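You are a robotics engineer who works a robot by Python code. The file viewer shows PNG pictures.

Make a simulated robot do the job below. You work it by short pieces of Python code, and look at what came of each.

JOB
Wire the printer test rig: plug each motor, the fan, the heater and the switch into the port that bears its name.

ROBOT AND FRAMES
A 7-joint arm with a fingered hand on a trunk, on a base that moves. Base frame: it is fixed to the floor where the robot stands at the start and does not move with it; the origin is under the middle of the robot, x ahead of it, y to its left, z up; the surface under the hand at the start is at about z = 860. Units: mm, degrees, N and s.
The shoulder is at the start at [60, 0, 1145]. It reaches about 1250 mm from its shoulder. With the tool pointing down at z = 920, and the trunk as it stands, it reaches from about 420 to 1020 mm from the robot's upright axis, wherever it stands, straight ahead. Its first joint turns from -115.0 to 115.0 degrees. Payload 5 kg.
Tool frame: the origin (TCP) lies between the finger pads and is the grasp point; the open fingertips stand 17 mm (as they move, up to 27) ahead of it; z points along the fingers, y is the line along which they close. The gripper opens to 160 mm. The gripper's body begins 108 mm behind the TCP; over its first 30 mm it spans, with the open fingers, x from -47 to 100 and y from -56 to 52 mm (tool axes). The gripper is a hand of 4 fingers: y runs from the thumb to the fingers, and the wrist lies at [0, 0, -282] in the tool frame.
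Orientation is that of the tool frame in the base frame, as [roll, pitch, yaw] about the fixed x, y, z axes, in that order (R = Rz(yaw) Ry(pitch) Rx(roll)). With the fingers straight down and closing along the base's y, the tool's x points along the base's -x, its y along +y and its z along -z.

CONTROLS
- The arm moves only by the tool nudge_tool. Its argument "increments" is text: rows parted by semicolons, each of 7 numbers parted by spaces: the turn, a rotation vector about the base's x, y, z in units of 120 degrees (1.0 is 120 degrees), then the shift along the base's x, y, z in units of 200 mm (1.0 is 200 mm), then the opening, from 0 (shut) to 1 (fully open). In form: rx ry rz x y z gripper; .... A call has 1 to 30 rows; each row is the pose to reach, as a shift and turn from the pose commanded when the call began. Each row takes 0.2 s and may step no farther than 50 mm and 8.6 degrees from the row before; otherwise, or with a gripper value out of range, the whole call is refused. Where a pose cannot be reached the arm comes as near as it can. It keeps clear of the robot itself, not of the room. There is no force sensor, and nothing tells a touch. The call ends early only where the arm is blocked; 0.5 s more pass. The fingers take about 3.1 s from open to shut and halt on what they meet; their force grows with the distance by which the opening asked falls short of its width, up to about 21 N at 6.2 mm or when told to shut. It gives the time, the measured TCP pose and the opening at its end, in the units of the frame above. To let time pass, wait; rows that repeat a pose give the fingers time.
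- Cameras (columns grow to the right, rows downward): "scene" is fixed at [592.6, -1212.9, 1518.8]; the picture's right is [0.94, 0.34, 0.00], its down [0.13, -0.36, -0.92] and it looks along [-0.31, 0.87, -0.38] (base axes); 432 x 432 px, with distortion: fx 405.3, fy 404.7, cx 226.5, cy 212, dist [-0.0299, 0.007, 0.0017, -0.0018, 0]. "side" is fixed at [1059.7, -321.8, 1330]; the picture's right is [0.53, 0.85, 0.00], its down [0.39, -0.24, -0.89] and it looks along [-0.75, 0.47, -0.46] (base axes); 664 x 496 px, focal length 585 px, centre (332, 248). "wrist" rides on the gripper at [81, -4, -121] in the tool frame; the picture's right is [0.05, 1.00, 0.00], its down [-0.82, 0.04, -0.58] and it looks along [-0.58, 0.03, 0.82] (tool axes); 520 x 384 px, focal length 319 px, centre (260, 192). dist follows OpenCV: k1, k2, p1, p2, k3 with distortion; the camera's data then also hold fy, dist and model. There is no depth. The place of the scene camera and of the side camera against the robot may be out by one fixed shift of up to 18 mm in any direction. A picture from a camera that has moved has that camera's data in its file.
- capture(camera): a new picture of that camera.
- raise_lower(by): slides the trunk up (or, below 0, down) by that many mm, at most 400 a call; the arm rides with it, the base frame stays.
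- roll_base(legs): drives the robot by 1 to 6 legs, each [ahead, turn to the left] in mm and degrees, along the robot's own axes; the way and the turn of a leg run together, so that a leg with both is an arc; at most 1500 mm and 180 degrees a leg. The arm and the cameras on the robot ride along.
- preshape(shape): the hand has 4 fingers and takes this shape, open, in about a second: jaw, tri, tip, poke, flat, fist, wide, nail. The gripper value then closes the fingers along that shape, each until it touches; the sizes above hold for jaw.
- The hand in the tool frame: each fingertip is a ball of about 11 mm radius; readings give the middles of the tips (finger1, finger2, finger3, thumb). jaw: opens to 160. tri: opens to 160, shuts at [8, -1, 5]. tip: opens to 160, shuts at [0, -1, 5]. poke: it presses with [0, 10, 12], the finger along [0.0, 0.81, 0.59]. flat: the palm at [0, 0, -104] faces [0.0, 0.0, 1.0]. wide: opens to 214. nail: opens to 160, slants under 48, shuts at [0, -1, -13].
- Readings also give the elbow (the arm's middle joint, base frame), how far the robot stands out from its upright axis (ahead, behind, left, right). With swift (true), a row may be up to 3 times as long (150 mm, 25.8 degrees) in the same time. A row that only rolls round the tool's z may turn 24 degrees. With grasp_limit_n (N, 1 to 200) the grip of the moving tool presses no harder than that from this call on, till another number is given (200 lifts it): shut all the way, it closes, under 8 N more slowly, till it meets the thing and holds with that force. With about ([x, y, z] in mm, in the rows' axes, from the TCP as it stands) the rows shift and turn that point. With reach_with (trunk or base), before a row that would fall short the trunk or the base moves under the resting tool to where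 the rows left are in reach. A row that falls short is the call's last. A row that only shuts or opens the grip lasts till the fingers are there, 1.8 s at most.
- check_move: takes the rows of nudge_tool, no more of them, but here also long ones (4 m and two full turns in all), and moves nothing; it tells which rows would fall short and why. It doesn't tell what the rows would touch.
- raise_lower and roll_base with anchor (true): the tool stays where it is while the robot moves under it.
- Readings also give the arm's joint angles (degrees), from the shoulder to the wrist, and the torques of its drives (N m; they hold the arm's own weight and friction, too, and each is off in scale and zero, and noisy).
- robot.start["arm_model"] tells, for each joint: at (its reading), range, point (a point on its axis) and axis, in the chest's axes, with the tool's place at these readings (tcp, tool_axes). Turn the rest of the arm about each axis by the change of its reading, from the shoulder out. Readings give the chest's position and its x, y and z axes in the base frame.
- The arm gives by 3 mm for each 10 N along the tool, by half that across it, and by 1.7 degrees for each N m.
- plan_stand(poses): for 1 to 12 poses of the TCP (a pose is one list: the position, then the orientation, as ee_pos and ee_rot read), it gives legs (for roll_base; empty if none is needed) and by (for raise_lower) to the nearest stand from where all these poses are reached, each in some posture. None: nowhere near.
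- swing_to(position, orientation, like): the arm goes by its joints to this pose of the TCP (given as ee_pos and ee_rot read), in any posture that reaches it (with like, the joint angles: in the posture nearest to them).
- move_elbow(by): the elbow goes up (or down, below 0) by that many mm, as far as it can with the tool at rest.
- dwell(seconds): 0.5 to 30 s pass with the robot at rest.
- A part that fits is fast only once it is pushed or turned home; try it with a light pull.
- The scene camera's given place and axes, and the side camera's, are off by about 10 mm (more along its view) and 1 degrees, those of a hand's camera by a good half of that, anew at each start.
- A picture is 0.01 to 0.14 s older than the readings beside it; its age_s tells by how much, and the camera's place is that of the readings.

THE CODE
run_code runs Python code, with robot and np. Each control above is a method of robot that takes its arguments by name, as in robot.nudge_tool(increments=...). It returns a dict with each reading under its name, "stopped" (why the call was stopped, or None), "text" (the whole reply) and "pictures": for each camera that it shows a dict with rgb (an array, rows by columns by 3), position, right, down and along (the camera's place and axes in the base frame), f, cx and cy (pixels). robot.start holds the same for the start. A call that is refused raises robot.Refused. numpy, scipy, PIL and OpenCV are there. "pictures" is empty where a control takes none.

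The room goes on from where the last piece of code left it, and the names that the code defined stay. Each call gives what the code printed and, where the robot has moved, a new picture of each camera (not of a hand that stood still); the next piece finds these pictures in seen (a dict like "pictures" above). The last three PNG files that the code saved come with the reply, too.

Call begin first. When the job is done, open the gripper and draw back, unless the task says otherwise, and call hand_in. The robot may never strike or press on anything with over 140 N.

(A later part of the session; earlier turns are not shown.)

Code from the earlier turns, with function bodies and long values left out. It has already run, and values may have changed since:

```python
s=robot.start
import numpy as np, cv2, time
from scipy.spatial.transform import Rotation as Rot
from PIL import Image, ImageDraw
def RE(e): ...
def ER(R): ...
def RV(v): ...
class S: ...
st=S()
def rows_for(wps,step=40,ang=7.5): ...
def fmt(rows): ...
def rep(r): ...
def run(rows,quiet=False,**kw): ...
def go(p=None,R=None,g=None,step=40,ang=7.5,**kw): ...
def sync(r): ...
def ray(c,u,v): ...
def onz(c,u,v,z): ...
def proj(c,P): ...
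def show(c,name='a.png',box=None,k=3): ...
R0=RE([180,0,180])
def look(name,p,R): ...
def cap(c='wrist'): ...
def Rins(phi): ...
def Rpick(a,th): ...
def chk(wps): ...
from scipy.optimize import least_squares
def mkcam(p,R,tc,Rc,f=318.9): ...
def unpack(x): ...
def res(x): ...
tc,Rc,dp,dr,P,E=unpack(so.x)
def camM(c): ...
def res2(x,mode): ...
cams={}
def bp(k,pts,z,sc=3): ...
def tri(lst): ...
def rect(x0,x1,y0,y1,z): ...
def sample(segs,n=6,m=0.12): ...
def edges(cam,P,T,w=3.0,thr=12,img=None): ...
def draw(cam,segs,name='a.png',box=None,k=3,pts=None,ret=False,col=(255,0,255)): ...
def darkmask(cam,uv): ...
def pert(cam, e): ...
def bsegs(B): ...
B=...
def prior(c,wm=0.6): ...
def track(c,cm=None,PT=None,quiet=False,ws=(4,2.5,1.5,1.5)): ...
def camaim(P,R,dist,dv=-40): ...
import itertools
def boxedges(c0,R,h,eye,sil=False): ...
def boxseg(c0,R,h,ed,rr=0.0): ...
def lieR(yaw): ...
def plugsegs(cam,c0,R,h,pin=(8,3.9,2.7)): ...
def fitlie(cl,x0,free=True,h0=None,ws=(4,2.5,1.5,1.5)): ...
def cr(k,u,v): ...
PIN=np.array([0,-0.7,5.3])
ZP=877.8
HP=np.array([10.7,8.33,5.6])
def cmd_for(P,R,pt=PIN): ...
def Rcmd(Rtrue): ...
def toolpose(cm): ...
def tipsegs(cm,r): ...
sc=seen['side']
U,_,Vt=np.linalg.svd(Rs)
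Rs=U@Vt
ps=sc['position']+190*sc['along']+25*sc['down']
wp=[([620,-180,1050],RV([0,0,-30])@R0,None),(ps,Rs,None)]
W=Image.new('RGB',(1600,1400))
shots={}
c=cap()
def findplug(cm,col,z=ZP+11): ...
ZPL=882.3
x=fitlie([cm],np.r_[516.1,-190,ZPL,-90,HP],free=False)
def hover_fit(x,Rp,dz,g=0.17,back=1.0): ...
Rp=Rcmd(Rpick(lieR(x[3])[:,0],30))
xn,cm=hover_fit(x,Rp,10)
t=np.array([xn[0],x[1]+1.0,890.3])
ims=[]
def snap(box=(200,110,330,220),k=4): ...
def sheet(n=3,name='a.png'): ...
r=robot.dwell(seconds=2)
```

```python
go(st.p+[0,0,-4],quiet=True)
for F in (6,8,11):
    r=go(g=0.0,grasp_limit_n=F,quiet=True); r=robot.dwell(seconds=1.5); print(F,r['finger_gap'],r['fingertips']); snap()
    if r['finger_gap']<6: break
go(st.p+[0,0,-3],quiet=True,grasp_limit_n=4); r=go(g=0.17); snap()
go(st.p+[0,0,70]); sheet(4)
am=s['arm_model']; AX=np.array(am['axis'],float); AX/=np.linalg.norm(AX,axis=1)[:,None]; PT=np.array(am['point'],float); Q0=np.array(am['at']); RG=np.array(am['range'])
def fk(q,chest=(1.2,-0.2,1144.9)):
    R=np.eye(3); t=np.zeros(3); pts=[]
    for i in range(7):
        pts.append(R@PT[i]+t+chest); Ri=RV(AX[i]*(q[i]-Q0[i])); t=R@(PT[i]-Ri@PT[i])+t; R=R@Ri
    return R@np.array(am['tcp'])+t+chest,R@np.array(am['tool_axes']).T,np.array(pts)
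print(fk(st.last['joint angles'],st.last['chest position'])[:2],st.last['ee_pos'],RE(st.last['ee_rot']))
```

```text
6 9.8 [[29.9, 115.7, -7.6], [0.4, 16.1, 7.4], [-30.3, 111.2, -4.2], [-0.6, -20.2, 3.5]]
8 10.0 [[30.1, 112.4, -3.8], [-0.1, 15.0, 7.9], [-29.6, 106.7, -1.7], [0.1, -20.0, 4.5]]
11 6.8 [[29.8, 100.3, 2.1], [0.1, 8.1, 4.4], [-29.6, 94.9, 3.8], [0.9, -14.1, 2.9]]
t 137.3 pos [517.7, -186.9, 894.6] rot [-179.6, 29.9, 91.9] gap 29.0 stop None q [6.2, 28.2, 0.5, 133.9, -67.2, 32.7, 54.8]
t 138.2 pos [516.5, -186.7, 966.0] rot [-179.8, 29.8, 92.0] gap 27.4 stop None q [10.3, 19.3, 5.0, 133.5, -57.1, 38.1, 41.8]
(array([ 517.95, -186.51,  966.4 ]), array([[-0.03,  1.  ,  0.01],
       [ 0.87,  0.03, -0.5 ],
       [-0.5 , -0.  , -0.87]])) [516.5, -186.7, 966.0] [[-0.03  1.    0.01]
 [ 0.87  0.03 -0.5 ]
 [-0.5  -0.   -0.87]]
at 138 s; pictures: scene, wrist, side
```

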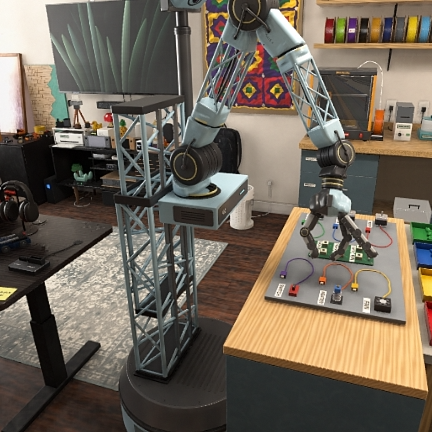

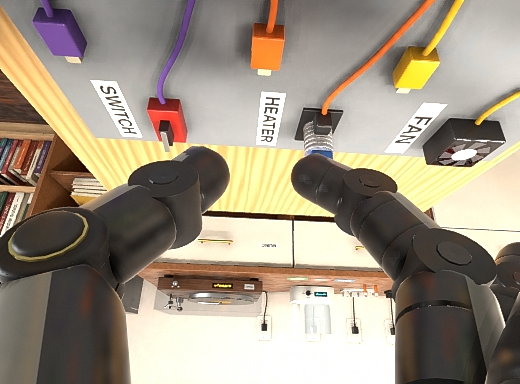

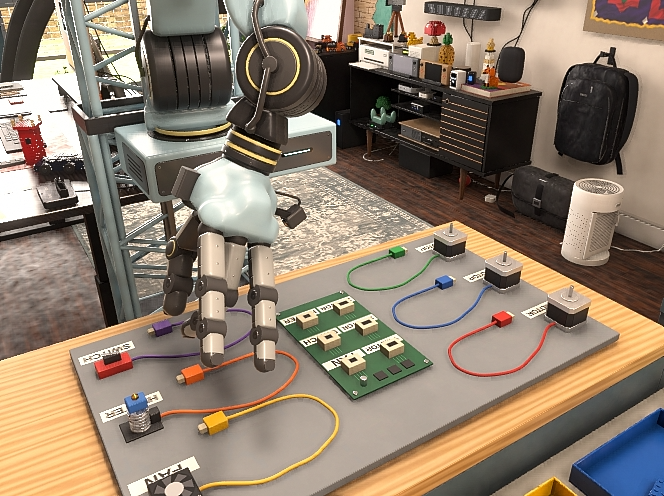

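```python
def Rfam(yaw,tilt):
    # yaw 0: closing along y, tilt>0: tool points to +x with the camera on top
    return RV([0,0,yaw])@RV([0,-tilt,0])@RV([0,0,180])@R0
print(np.abs(Rfam(90,-30)-Rpick([0,-1],30)).max(),np.abs(Rfam(-90,-30)-Rpick([0,1],30)).max())
go(st.p+[0,0,20],quiet=True)
z0=st.last['chest position'][2]
r=robot.raise_lower(by=350); rep(r); st.last=r; st.p=st.p+[0,0,r['chest position'][2]-z0]; print(st.p+dp,r['chest position'])
def fam_path(p0,y0,t0,p1,y1,t1,n=16,g=None):
    return [(cmd_for(np.array(p0)+(np.array(p1)-np.array(p0))*f,Rcmd(Rfam(y0+(y1-y0)*f,t0+(t1-t0)*f))),Rcmd(Rfam(y0+(y1-y0)*f,t0+(t1-t0)*f)),g) for f in np.linspace(0,1,n+1)[1:]]
def pinch(): return st.p+dp+RV(dr)@st.R@PIN
wp=fam_path(pinch(),92,-30,[610,-190,960],90,-30,4)
chk(wp+fam_path([610,-190,960],90,-30,[610,-21,930],0,60,10)+fam_path([610,-21,930],0,60,[500,-21,905],0,60,2))
run(rows_for(wp)); print(st.last['text'])
```

```text
4.37225628467827e-16 2.3348698237725095e-16
t 143.7 pos [517.4, -186.8, 1334.4] rot [-179.7, 29.9, 92.0] gap 27.5 stop None q [11.2, 17.2, 5.9, 132.9, -54.4, 39.8, 38.4]
[ 518.61 -185.81 1334.19] [0.1, 0.2, 1492.4]
every row is in reach
fingertips at the last pose, as now bent (base frame): [[495.0, -148.0, 941.0], [498.0, -47.0, 905.0], [465.0, -148.0, 889.0], [497.0, 4.0, 906.0]]
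t 146.6 pos [607.5, -190.5, 965.0] rot [-179.8, 29.8, 89.9] gap 27.5 stop None q [1.1, 65.3, -4.5, 110.3, -83.6, 25.9, 79.8]
t: 146.6
ee_pos: [607.5, -190.5, 965.0]
ee_rot: [-179.8, 29.8, 89.9]
finger_gap: 27.5
shape: tip
fingertips: [[29.5, 125.0, -14.8], [0.4, 24.6, 6.6], [-30.5, 125.3, -14.8], [-0.4, -27.5, 3.7]]
joint angles: [1.1, 65.3, -4.5, 110.3, -83.6, 25.9, 79.8]
joint torques: [-0.29, -30.78, -2.13, -5.13, 0.08, 1.16, 0.22]
elbow: [530.7, -12.0, 1666.4]
joints allow a turn about the tool's z of: [230.0, -250.0]
trunk travel left (down, up): [-850.0, 140.0]
robot x, y, heading: [3.7, -2.1, 0.2]
stands out: [747.0, 310.0, 350.0, 350.0]
chest position: [-0.5, -0.9, 1493.7]
chest axes: [[1.0, 0.0, 0.0], [0.0, 1.0, 0.0003], [0.0, -0.0003, 1.0]]
at 147 s; pictures: scene, wrist, side
```

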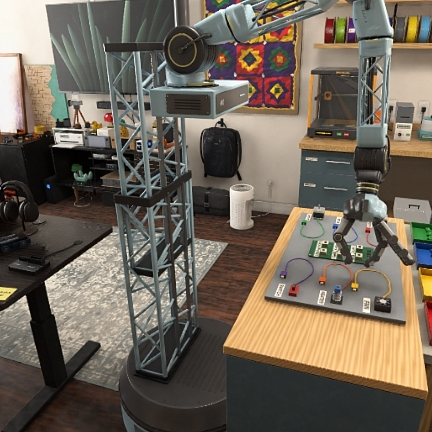

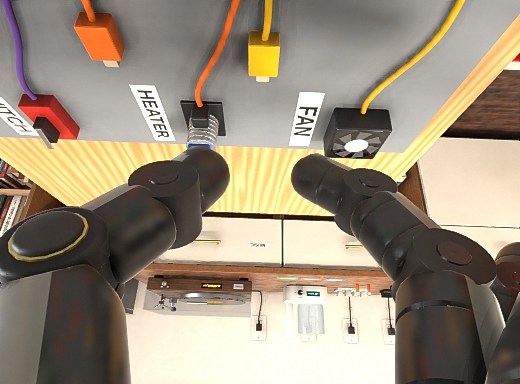

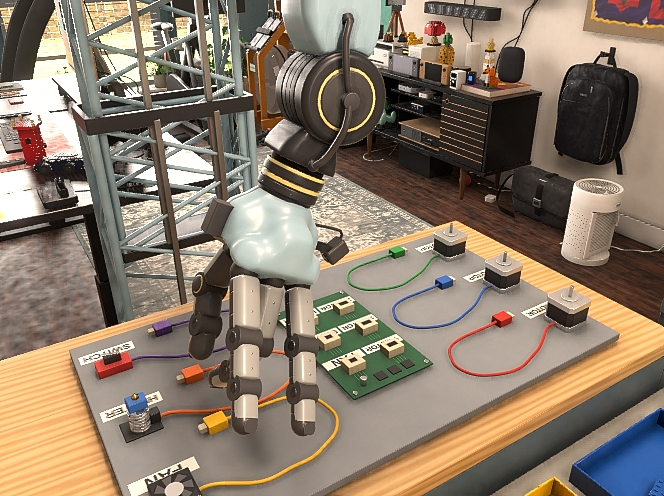

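```python
def runlog(rows,n=6,**kw):
    for i in range(0,len(rows),n):
        r=run(rows[i:i+n],quiet=True,**kw); print('  q',r['joint angles'],np.array(r['ee_pos'])-st.p-dp,r['finger_gap'])
    return r
runlog(rows_for(fam_path(pinch(),90,-30,[610,-21.6,960],0,60,18)))
robot.dwell(seconds=0.5); c=cap(); cm=track(c); p_,R_=toolpose(cm)
print('vision-cmd',p_-st.p,Rot.from_matrix(R_@st.R.T).as_rotvec(degrees=True),'ee-cmd',c['ee_pos']-st.p, dp,dr)
draw(cm,bsegs(B),k=2.5)
```

```text
q [26.0, 62.4, 14.0, 110.6, -57.5, 14.8, 67.3] [-2.31 -1.08  1.2 ] 27.5
  q [23.9, 64.5, 4.1, 123.4, -38.6, -32.9, 74.6] [-4.56 -2.54  0.51] 27.5
  q [23.6, 84.4, 13.1, 128.9, -11.9, -87.9, 67.8] [-3.21 -0.3   0.45] 27.5
track [-0.38 -0.44  1.58  0.02 -0.24 -0.05] 157 med 0.10899845327498148
vision-cmd [-1.48 -0.61  4.14] [-0.02 -0.19  0.05] ee-cmd [-2.35 -0.29  2.74] [0.86 0.01 2.29] [-0.19 -0.12  0.14]
at 152 s; pictures: scene, wrist, side, a.png
```

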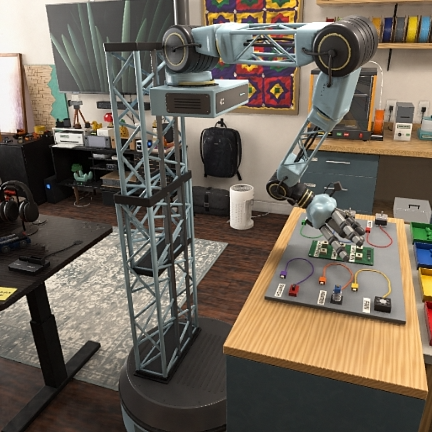

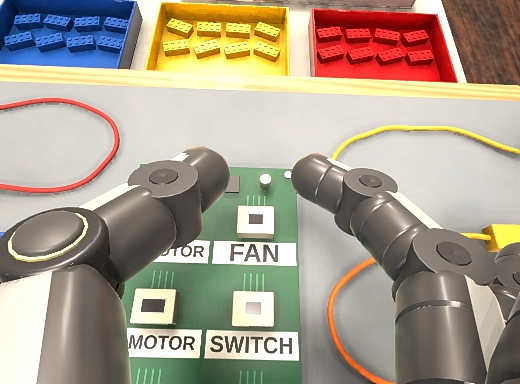

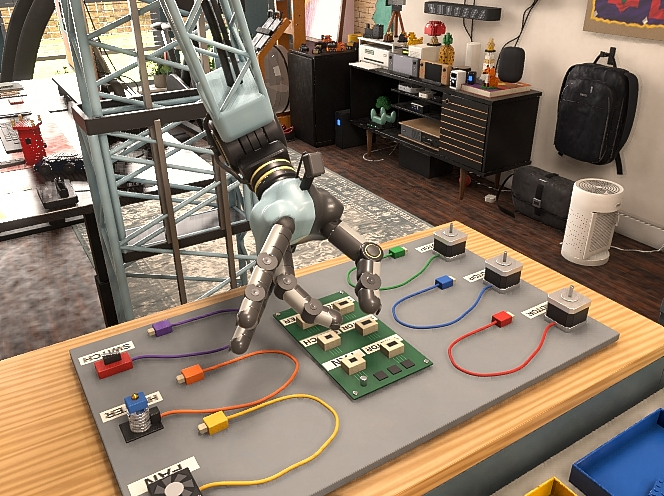

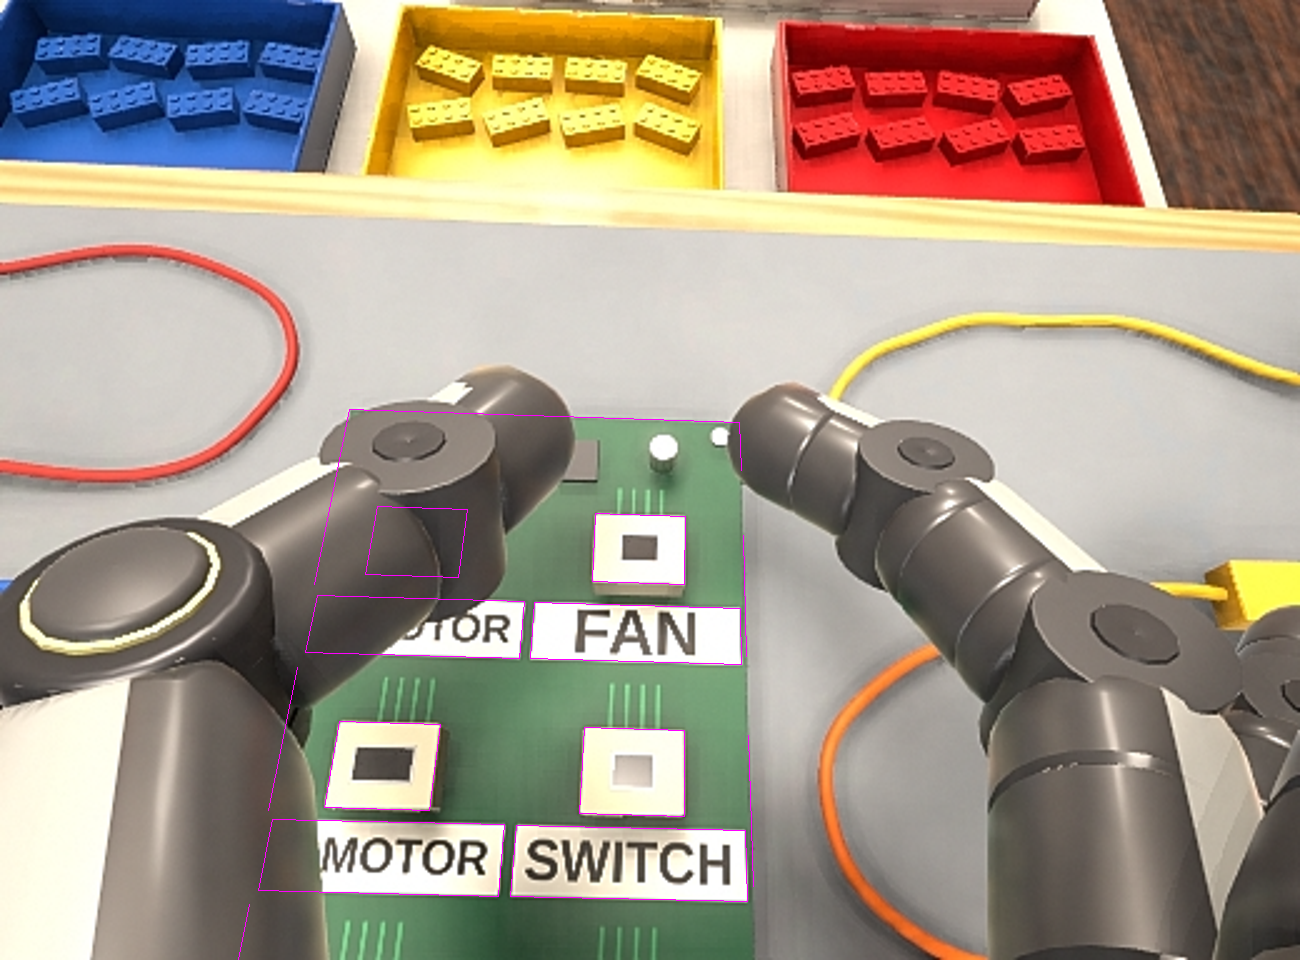

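```python
dp=np.array([-1.8,-0.6,3.3]); dr=np.array([-0.1,-0.15,0.08])
def cur():
    R=RV(dr)@st.R; y=R[:,1]; yaw=np.degrees(np.arctan2(y[0],-y[1])); Rl=RV([0,0,-yaw])@R
    return pinch(),yaw,np.degrees(np.arctan2(Rl[0,2],-Rl[2,2]))
def fam(p,yaw,tilt,g=None,step=30,ang=6,**kw):
    p0,y0,t0=cur(); n=max(1,int(np.ceil(np.linalg.norm(np.array(p)-p0)/step)),int(np.ceil(np.hypot(yaw-y0,tilt-t0)/ang)))
    return run(rows_for(fam_path(p0,y0,t0,p,yaw,tilt,n,g),step=49,ang=8.5),**kw)
def view():
    robot.dwell(seconds=0.5); return prior(cap())
print(cur())
fam([610,-190,945],90,-30)
v1=view()
fam([610,-200,935],90,5); v2=view()
fam([610,-215,945],90,30); v3=view()
top=findplug(v3,'yellow'); print(top,findplug(v2,'yellow'))
cl=[v1,v2,v3]
x=fitlie(cl,np.r_[top[0][0][:2],881.5,-90,10.5,8.1,5.5],ws=(5,3,2,1.5)); print(x)
for i,cm in enumerate(cl):
    u,v=proj(cm,x[:3]); ims.append(draw(cm,plugsegs(cm,x[:3]+x[7+3*i:10+3*i],lieR(x[3]),x[4:7]),box=(u-37,v-37,u+37,v+37),k=8,ret=True))
sheet()
```

```text
(array([607.34, -22.21, 961.02]), np.float64(-0.05595539367472414), np.float64(60.025611157394216))
t 156.7 pos [611.3, -188.1, 948.4] rot [179.9, 29.7, 89.9] gap 27.5 stop None q [1.9, 67.4, -3.5, 108.5, -85.3, 26.5, 81.2]
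t 158.8 pos [611.6, -202.6, 939.7] rot [-179.8, -4.7, 89.9] gap 27.5 stop None q [40.4, 68.5, 21.9, 104.5, -56.4, 19.9, 23.7]
t 160.8 pos [610.4, -219.1, 948.2] rot [-179.7, -30.2, 89.9] gap 27.5 stop None q [65.5, 83.7, 44.1, 92.7, -38.8, 41.5, -11.8]
[] [(array([ 606.79, -195.04,  884.8 ]), np.int32(1144))]
Traceback (most recent call last):
  File "code23", line 18, in <module>
    x=fitlie(cl,np.r_[top[0][0][:2],881.5,-90,10.5,8.1,5.5],ws=(5,3,2,1.5)); print(x)
                      ~~~^^^
IndexError: list index out of range
at 161 s; pictures: scene, wrist, side
```

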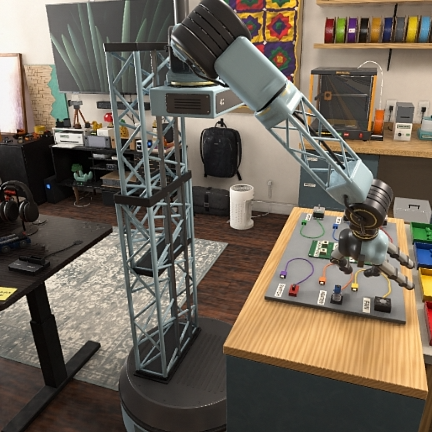

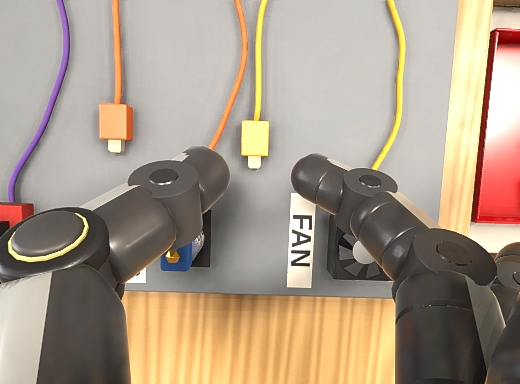

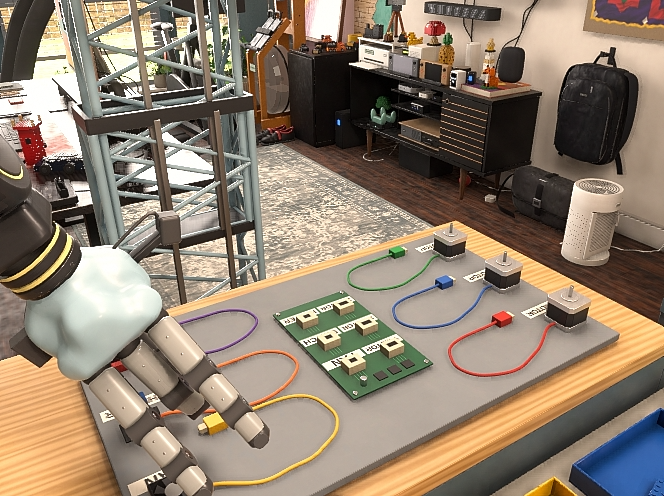

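```python
cl=[v1,v2,v3]
top=tri([(v3,255.2,137.5),(v2,*proj(v2,findplug(v2,'yellow')[0][0]))]); print(top)
x=fitlie(cl,np.r_[606.8,-196,881.5,-90,10.5,8.1,5.5],ws=(6,4,3,2,1.5)); print(x)
for i,cm in enumerate(cl):
    u,v=proj(cm,x[:3]); ims.append(draw(cm,plugsegs(cm,x[:3]+x[7+3*i:10+3*i],lieR(x[3]),x[4:7]),box=(u-37,v-37,u+37,v+37),k=8,ret=True))
sheet()
```

```text
[ 606.86 -194.53  886.28]
[ 606.77 -194.86  882.55  -89.12   10.63    8.38    5.53   -0.35    0.01    0.13    0.06    0.08   -0.05    0.1    -0.1    -0.06]
at 161 s; pictures: a.png
```

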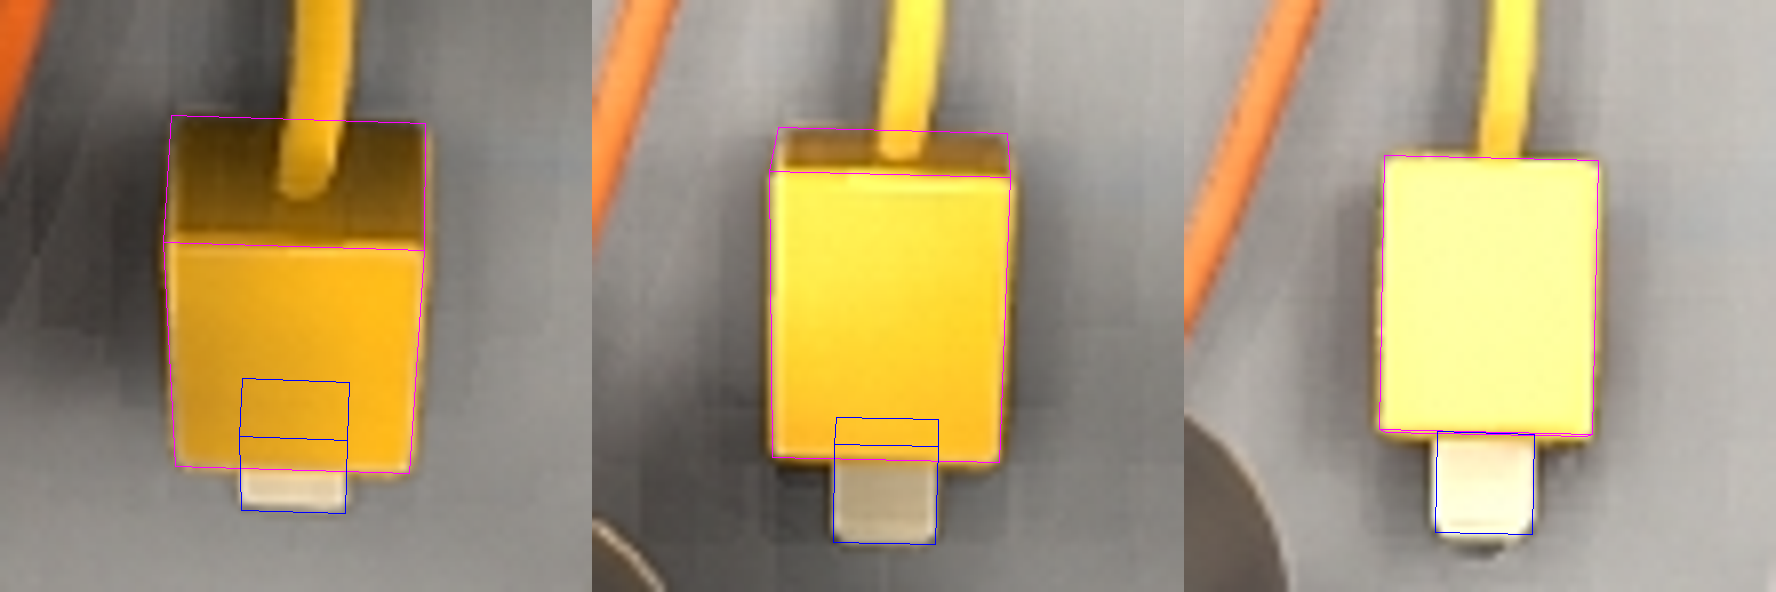

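```python
HP=np.array([10.65,8.38,5.55]); ZPL=882.6
plug=x[:4].copy()
def tq(n=1):
    return np.mean([robot.dwell(seconds=0.5)['joint torques'] for _ in range(n)],0)
def pick_approach(plug,back=1.0,tilt=-30,g=0.17,ztouch=890.3):
    yaw=((plug[3]+180)+180)%360-180
    a=lieR(plug[3])[:,0]; w=lieR(plug[3])[:,1]; t=plug[:3]-back*a; t[2]=ztouch
    fam(t+[0,0,45],yaw,tilt,g=g); fam(t+[0,0,9],yaw,tilt,step=15,quiet=True)
    cm=view(); xn=fitlie([cm],np.r_[plug,HP],free=False,ws=(6,4,2.5,1.5)); p_,R_=toolpose(cm); pv=p_+R_@PIN
    off=xn[:3]-pv; print('plug rel pinch (a,w,z)',off@a,off@w,off[2],'yaw',xn[3]-plug[3],'ee-cmd',st.last['ee_pos']-st.p-dp)
    ims.append(draw(cm,plugsegs(cm,xn[:3],lieR(xn[3]),HP),box=(200,100,330,210),k=4,ret=True))
    t=t+w*np.clip(off@w,-4,4)
    fam(t+[0,0,3],yaw,tilt,quiet=True); t0=tq(3)
    for dz in np.arange(1.5,-4.1,-1.0):
        r=fam(t+[0,0,dz],yaw,tilt,quiet=True); d=tq(2)-t0; print(dz,d[4:],np.array(r['ee_pos'])[2],r['finger_gap'])
        if np.linalg.norm(d[4:6])>0.35: break
    return t,yaw
fam([608,-200,965],90,0)
t,yaw=pick_approach(plug)
cpre=snap()
r=go(g=0.0,grasp_limit_n=4); print(r['finger_gap'],r['fingertips']); cg=snap()
r=go(st.p+[0,0,8],step=4); print(r['finger_gap'],r['fingertips']); robot.dwell(seconds=0.5); cl_=snap()
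sheet()
```

```text
t 162.8 pos [609.6, -201.0, 970.9] rot [-179.9, -0.3, 90.0] gap 27.5 stop None q [37.4, 64.1, 20.6, 108.2, -63.5, 20.4, 33.9]
t 164.5 pos [608.5, -193.4, 940.5] rot [-179.8, 29.6, 90.9] gap 27.5 stop None q [8.2, 68.0, 3.0, 108.7, -91.7, 32.2, 82.7]
plug rel pinch (a,w,z) -0.6914626502624664 -0.30246217961740823 -16.096546761377 yaw -0.1881425614214578 ee-cmd [-0.01  0.8  -1.29]
1.5 [-0.1  -0.01 -0.15] 897.0 27.5
0.5 [-0.14  0.15  0.02] 895.2 27.7
-0.5 [-0.08 -0.62 -0.01] 894.9 27.3
t 173.8 pos [605.3, -192.6, 894.7] rot [-179.4, 30.0, 91.1] gap 9.9 stop None q [7.4, 73.2, 2.1, 104.9, -93.1, 31.7, 84.8]
9.9 [[29.6, 117.7, -8.8], [0.1, 13.4, 6.2], [-29.6, 121.1, -11.3], [0.1, -21.4, 5.2]]
t 174.8 pos [606.8, -191.6, 901.8] rot [-179.6, 29.7, 91.0] gap 9.0 stop None q [7.4, 72.4, 2.0, 105.6, -93.5, 31.5, 85.3]
9.0 [[29.1, 109.6, -1.9], [-0.2, 15.2, 7.0], [-29.3, 109.0, -3.7], [-0.2, -19.8, 4.8]]
at 175 s; pictures: scene, wrist, side, a.png
```

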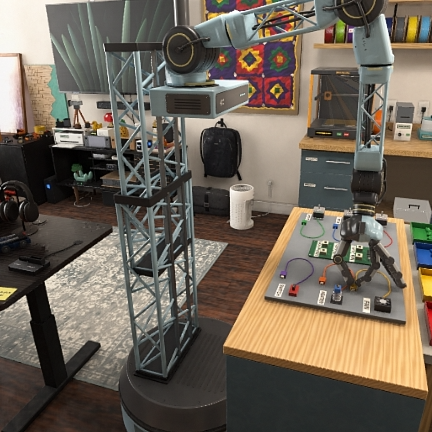

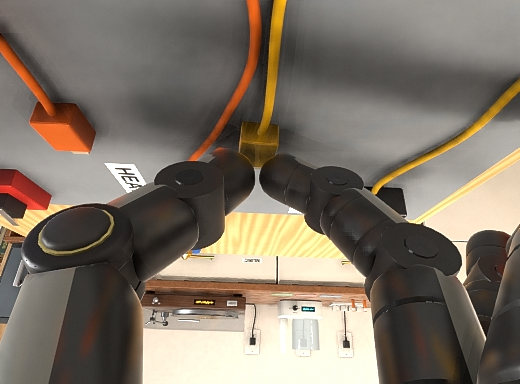

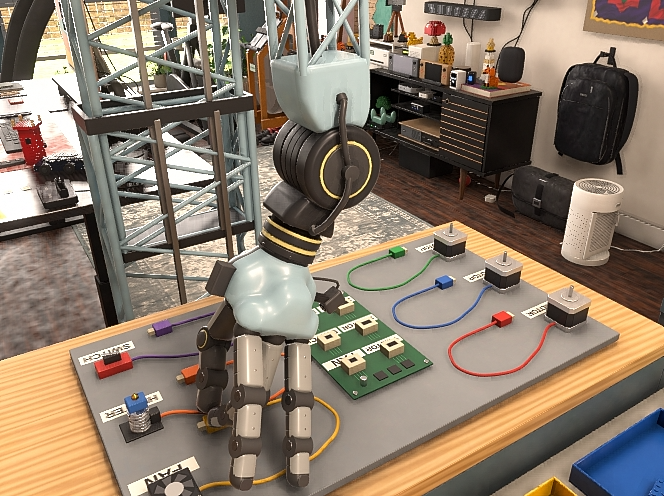

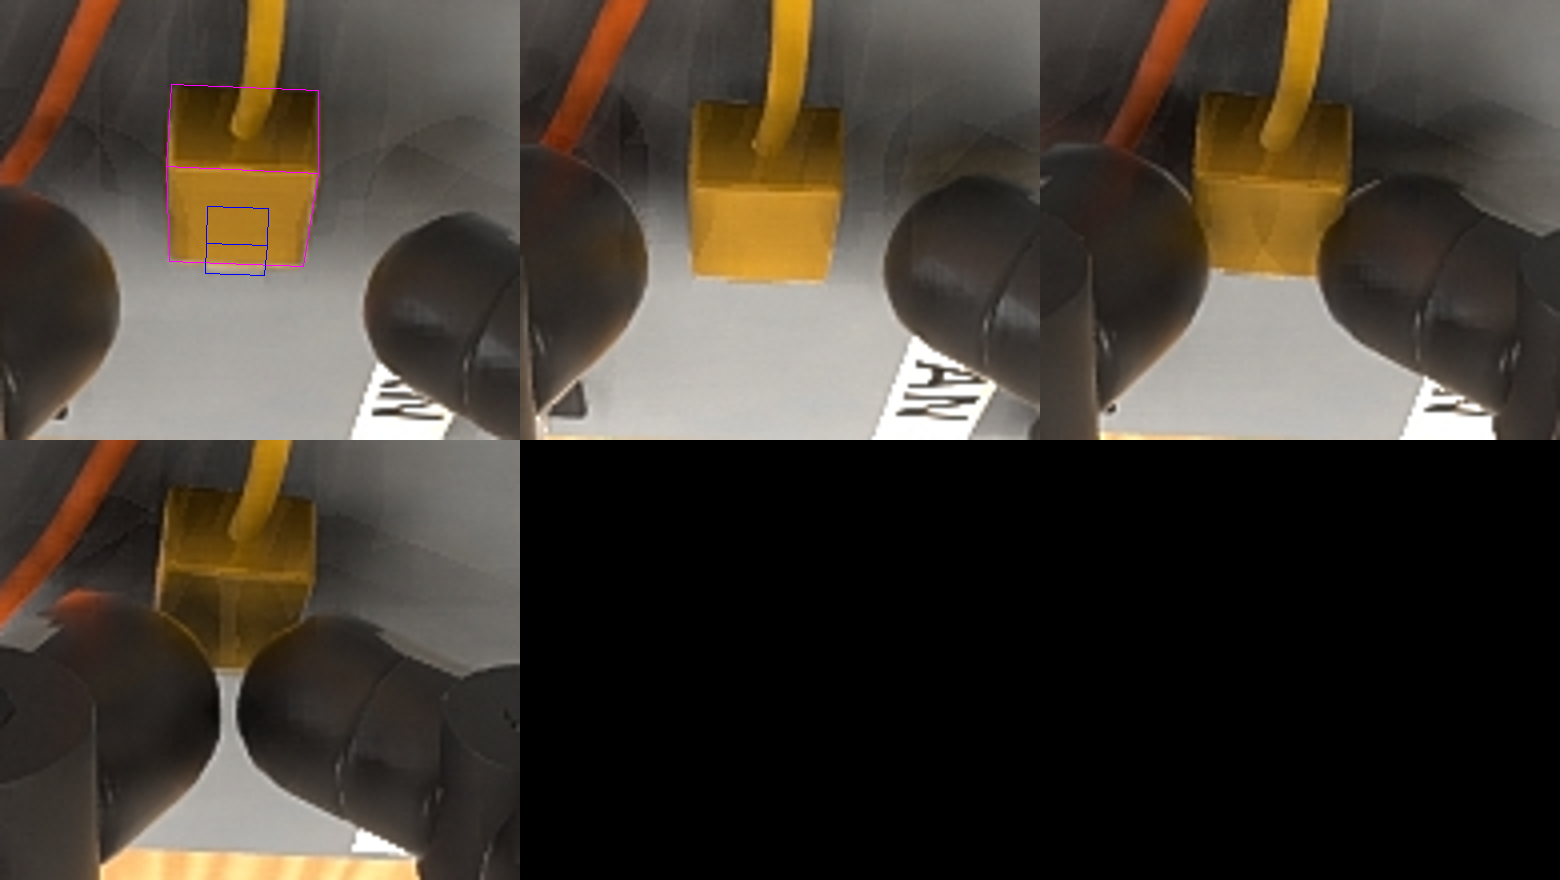

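```python
print([onz(cams['c1'],u/3,v/3,877) for u,v in ((800,918),(800,64))],onz(cams['m'],887/2.5,808/2.5,877))
go(st.p+[0,0,25],g=0.17,quiet=True)
cm=view(); fp=findplug(cm,'yellow'); print(fp)
x=fitlie([cm],np.r_[fp[0][0][:2]+[0,-3],ZPL,-90,HP],free=False,ws=(7,5,3,2,1.5)); print(x)
u,v=proj(cm,x[:3]); ims.append(draw(cm,plugsegs(cm,x[:3],lieR(x[3]),HP),box=(u-65,v-55,u+65,v+55),k=4,ret=True))
plug=np.r_[x[:2],ZPL,x[3]]
t,yaw=pick_approach(plug,tilt=-45,ztouch=889.5)
cpre=snap(); sheet()
```

```text
[array([733.08,  20.62, 877.  ]), array([376.84,   4.65, 877.  ])] [731.36 313.78 877.  ]
[(array([ 609.  , -191.42,  884.8 ]), np.int32(190)), (array([ 608.69, -202.73,  884.8 ]), np.int32(121))]
[ 604.58 -193.39  882.62  -93.37   10.65    8.39    5.55   -0.      0.      0.02]
t 177.6 pos [605.8, -191.6, 938.3] rot [-179.5, 44.9, 86.8] gap 27.4 stop None q [0.1, 73.6, 1.1, 103.3, -83.1, 46.3, 85.5]
plug rel pinch (a,w,z) -0.7851525557299024 -0.6426117239422032 -14.750023207169988 yaw -0.9719812133377701 ee-cmd [-0.05  0.1  -1.95]
1.5 [-0.   -0.21 -0.23] 894.4 27.5
0.5 [ 0.11 -0.15 -0.07] 893.9 27.5
-0.5 [ 0.36 -0.5  -0.22] 893.9 27.5
at 186 s; pictures: scene, wrist, side, a.png
```

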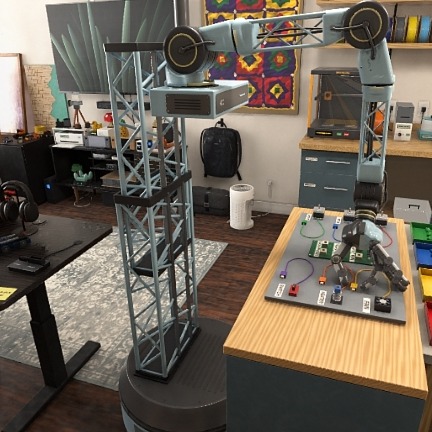

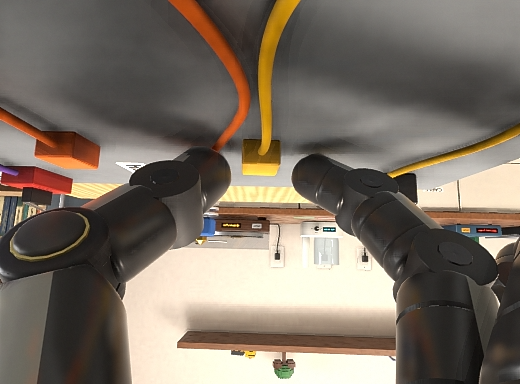

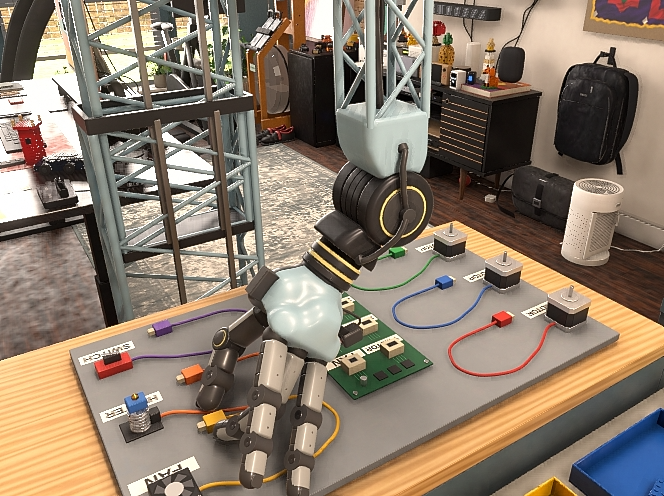

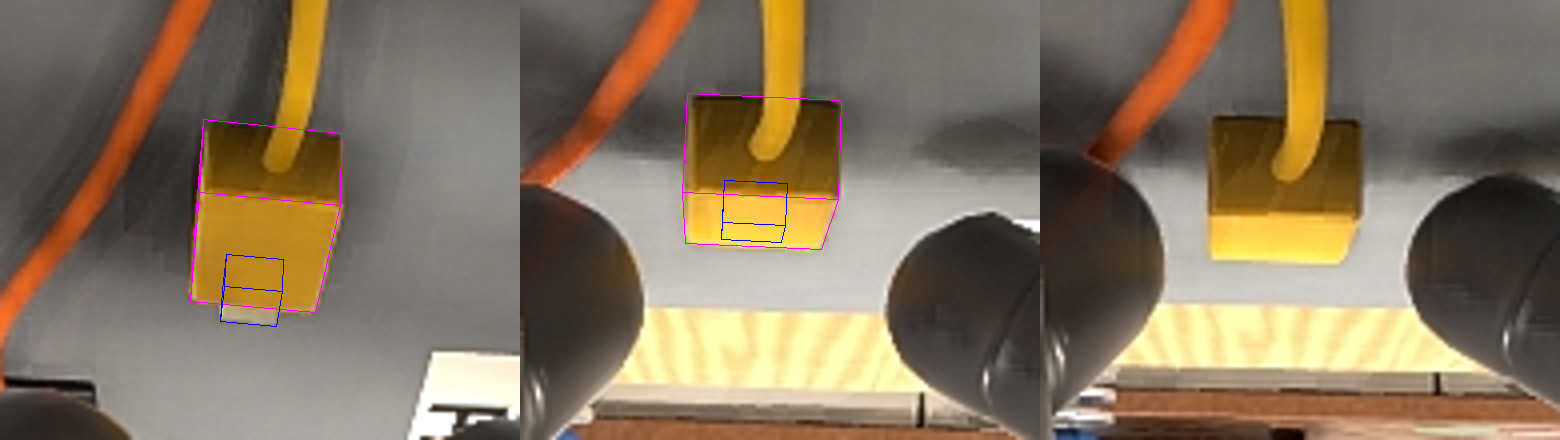

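```python
r=go(st.p+[0,0,-0.5],quiet=True); cpre=snap()
r=go(g=0.0,grasp_limit_n=4); print(r['finger_gap'],r['fingertips'],r['joint torques']); cg=snap()
for dz in (2,2,4):
    r=go(st.p+[0,0,dz],quiet=True); print(r['finger_gap'],r['fingertips'],r['joint torques']); snap()
robot.dwell(seconds=1); cl_=snap(); sheet()
```

```text
t 188.3 pos [604.5, -188.3, 894.7] rot [179.4, 44.9, 86.3] gap 12.2 stop None q [-0.4, 78.4, 0.7, 99.7, -84.7, 45.8, 87.9]
12.2 [[30.9, 124.8, -14.0], [-0.4, 16.0, 5.6], [-29.3, 121.0, -12.0], [-0.7, -19.7, 4.4]] [-0.77, -27.77, -0.5, -1.07, 0.7, 0.47, -0.2]
12.1 [[29.8, 120.7, -12.4], [-0.4, 16.0, 5.6], [-29.9, 113.5, -5.8], [-0.7, -19.7, 4.4]] [0.16, -29.06, -2.72, -1.68, 0.3, 1.08, 0.04]
12.1 [[30.1, 120.4, -11.5], [-0.4, 16.0, 5.6], [-29.9, 113.5, -5.8], [-0.7, -19.7, 4.4]] [-0.17, -29.32, -1.34, -2.48, 0.5, 1.47, 0.04]
12.1 [[29.5, 117.6, -8.6], [-0.4, 16.0, 5.6], [-29.9, 113.5, -5.8], [-0.7, -19.7, 4.4]] [-0.45, -31.22, -0.22, -2.21, 0.18, 1.67, 0.16]
at 191 s; pictures: scene, wrist, side, a.png
```

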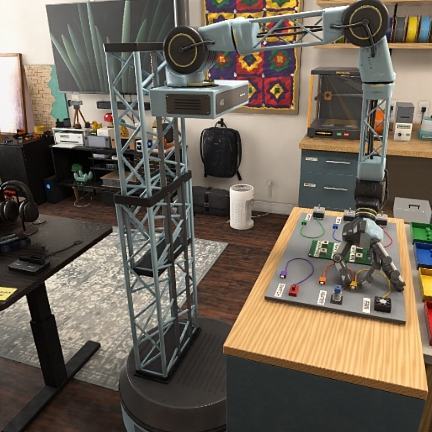

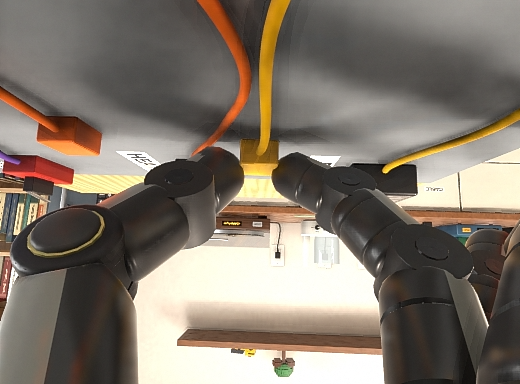

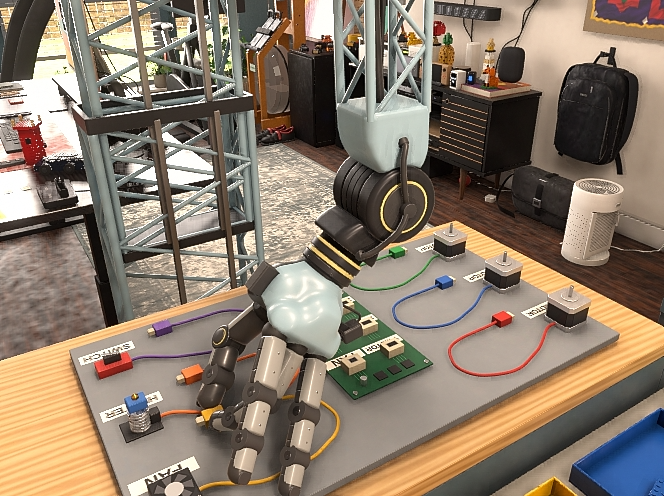

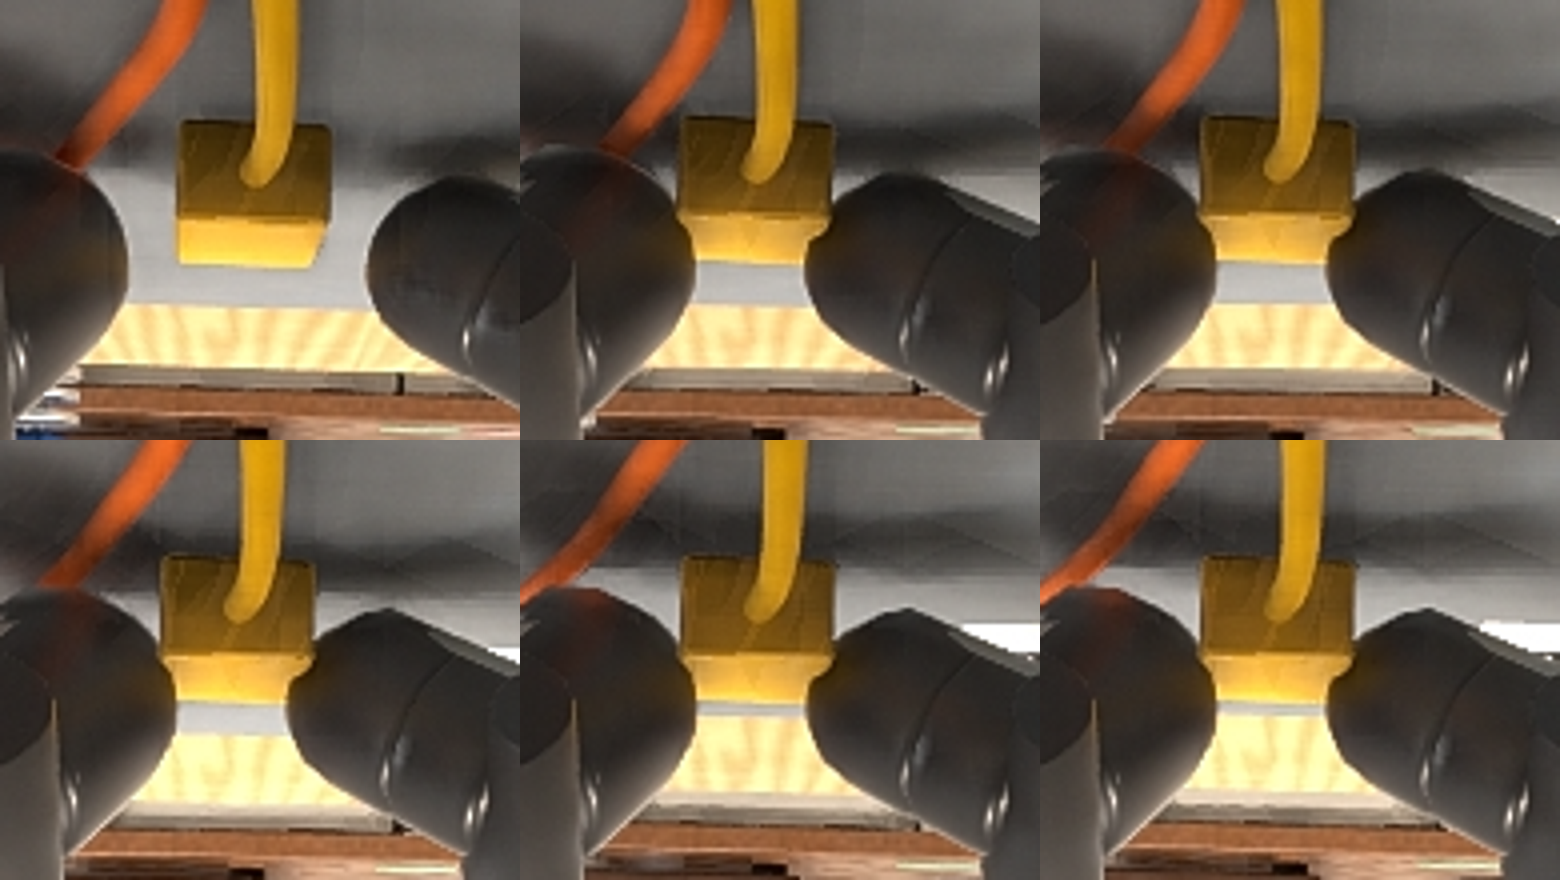

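```python
TOOLCAM=mkcam(np.zeros(3),np.eye(3),tc,Rc)
def tcam(c):
    cm=dict(TOOLCAM); cm['rgb']=c['rgb']; return cm
def nomplug(tilt,h=7.0,back=1.0):
    # plug pose in the tool frame as picked
    R=Rfam(90,tilt); Rp=R.T@lieR(-90); return PIN+Rp@np.array([back,0,-h]),Rp
def plugpts(ed,c0,R,h,occl=True):
    P=[];T=[]
    for (ax,s1,s2,sl),(a,b) in zip(ed,boxseg(c0,R,h,ed)):
        if ax==0: fs=[.08,.14,.9] if occl else np.linspace(.1,.9,6)
        elif ax==1: fs=[.12,.2,.28,.72,.8,.88] if s1<0 else np.linspace(.27,.73,6)
        else: fs=np.linspace(.15,.8,6)
        for f_ in fs: P.append(a+(b-a)*f_); T.append((b-a)/np.linalg.norm(b-a))
    return np.array(P),np.array(T)
def fithand(c,c0,R,sig=(1.0,2,2,6,6,6),ws=(4,2.5,1.5,1.5),occl=True,h=None):
    h=HP if h is None else h
    cm=tcam(c); x=np.zeros(6); pose=lambda x:(c0+R@x[:3],R@RV(x[3:]))
    for w in ws:
        ed=boxedges(*pose(x),h,cm['position']); P_,T_=plugpts(ed,*pose(x),h,occl); q,n,ok=edges(cm,P_,T_,w,thr=15)
        ff=lambda x: np.r_[((proj(cm,plugpts(ed,*pose(x),h,occl)[0])-q)*n).sum(1)[ok]/(0.25*w),x/np.array(sig)]
        so=least_squares(ff,x,loss='cauchy'); x=so.x
    return (*pose(x),x,q[ok])
def drawhand(c,c0,R,q=None,box=(215,115,305,205),k=6):
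    cm=tcam(c); ims.append(draw(cm,plugsegs(cm,c0,R,HP,(8.6,3.95,2.7)),box=box,k=k,ret=True,pts=q))
c0,Rh=nomplug(-45)
for c in (cpre,cl_):
    c0n,Rhn,x,q=fithand(c,c0,Rh,occl=c is cl_); print(x); drawhand(c,c0n,Rhn,q)
hand=(c0n,Rhn)
p0,y0,t0=cur()
fam(p0+[0,5,25],y0,-40,step=10,ang=4)
r=fam([607,-120,945],48,0,step=12,ang=4); robot.dwell(seconds=0.5); c=cap()
c0n,Rhn,x,q=fithand(c,*hand); print(x); drawhand(c,c0n,Rhn,q); sheet()
```

```text
[ 0.35  0.81 -1.03 -0.21 -1.19 -1.76]
[ 0.54  0.06 -1.48  1.03 -1.46  4.29]
t 192.2 pos [605.9, -183.9, 924.4] rot [-179.7, 39.8, 86.5] gap 11.7 stop None q [2.5, 73.4, 2.3, 103.6, -84.8, 42.3, 85.3]
t 195.5 pos [609.3, -120.1, 948.8] rot [-179.8, 0.3, 47.8] gap 11.7 stop None q [26.0, 64.8, 15.7, 110.0, -66.7, 15.6, 88.9]
[-0.25  0.17  0.01 -0.3  -0.93  0.42]
at 196 s; pictures: scene, wrist, side, a.png
```

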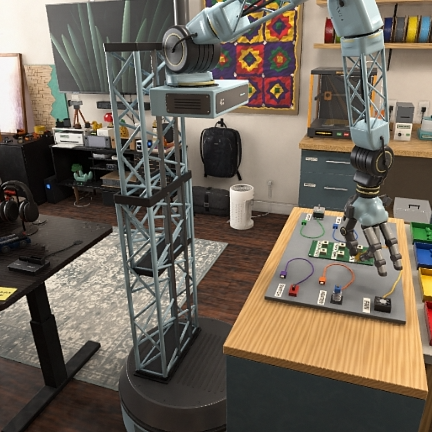

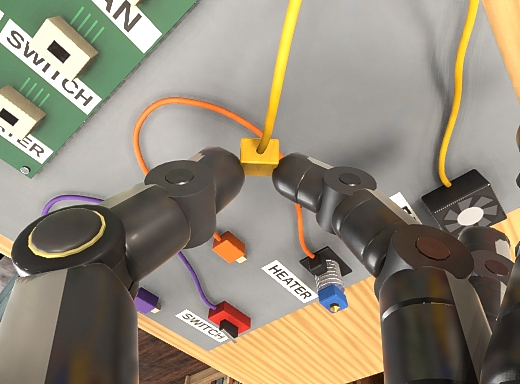

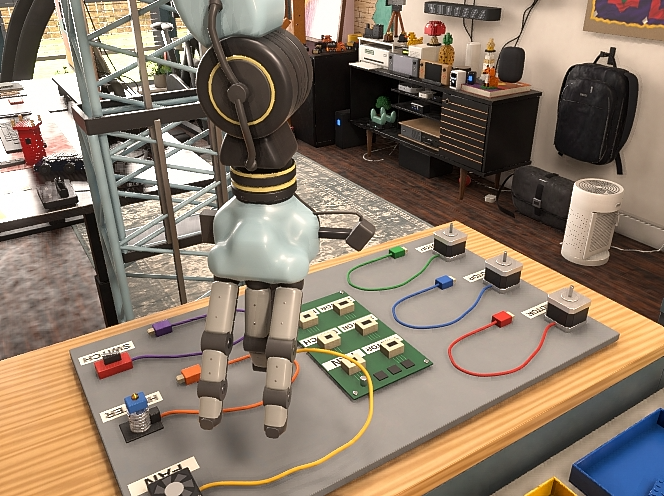

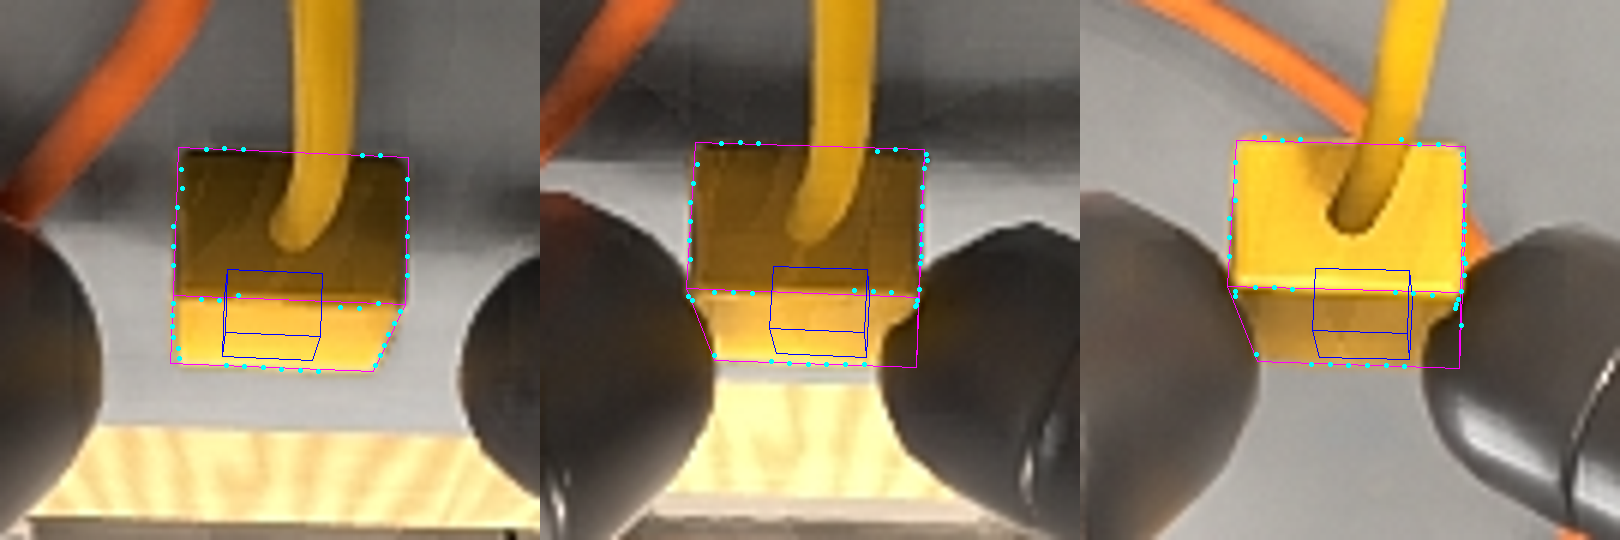

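```python
def plugpts(ed,c0,R,h,occl=True):
    P=[];T=[]
    for (ax,s1,s2,sl),(a,b) in zip(ed,boxseg(c0,R,h,ed)):
        if ax==0: fs=[] if occl else np.linspace(.1,.9,6)
        elif ax==1: fs=[.12,.2,.28,.72,.8,.88] if s1<0 else np.linspace(.3,.7,6)
        else: fs=np.linspace(.15,.8,6)
        for f_ in fs: P.append(a+(b-a)*f_); T.append((b-a)/np.linalg.norm(b-a))
    return np.array(P),np.array(T)
def boxedges(c0,R,h,eye,sil=False):
    out=[];e=R.T@(eye-c0)
    for ax in range(3):
        o=[a for a in range(3) if a!=ax]
        for s1,s2 in itertools.product((-1,1),(-1,1)):
            v1=s1*e[o[0]]>h[o[0]]; v2=s2*e[o[1]]>h[o[1]]
            if (v1!=v2) or (v1 and v2 and not sil): out.append((ax,s1,s2,v1!=v2))
    return out
c0,Rh=nomplug(-45,h=8.2,back=1.3); Rh=Rh@RV([0,0,-0.5])
SIG=(0.7,2,2,6,6,0.3)
c0n,Rhn,x,q=fithand(cl_,c0,Rh,SIG); print(x); drawhand(cl_,c0n,Rhn,q)
r=fam([600,-21.6,935],0,45,step=12,ang=4); robot.dwell(seconds=0.5); c=cap()
c0n,Rhn,x,q=fithand(c,c0,Rh,SIG); print(x); drawhand(c,c0n,Rhn,q)
a=cap('side'); ims.append(draw(a,[],box=(305,300,395,390),k=6,ret=True)); sheet()
cm=track(c); draw(cm,bsegs(B),'b.png',k=2.5)
```

```text
[ 0.1  -0.8  -0.25 -1.06 -1.68  0.02]
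t 200.0 pos [595.4, -22.9, 938.6] rot [-179.6, -45.1, -0.4] gap 11.6 stop None q [-1.5, 76.5, -4.4, 129.1, -2.9, -70.6, 94.6]
[ 0.21 -0.69 -0.47  0.82 -5.04 -0.02]
track [ 0.26 -0.73 -0.03  0.04  0.05  0.08] 138 med 0.08785057421630786
at 200 s; pictures: scene, wrist, side, a.png, b.png
```

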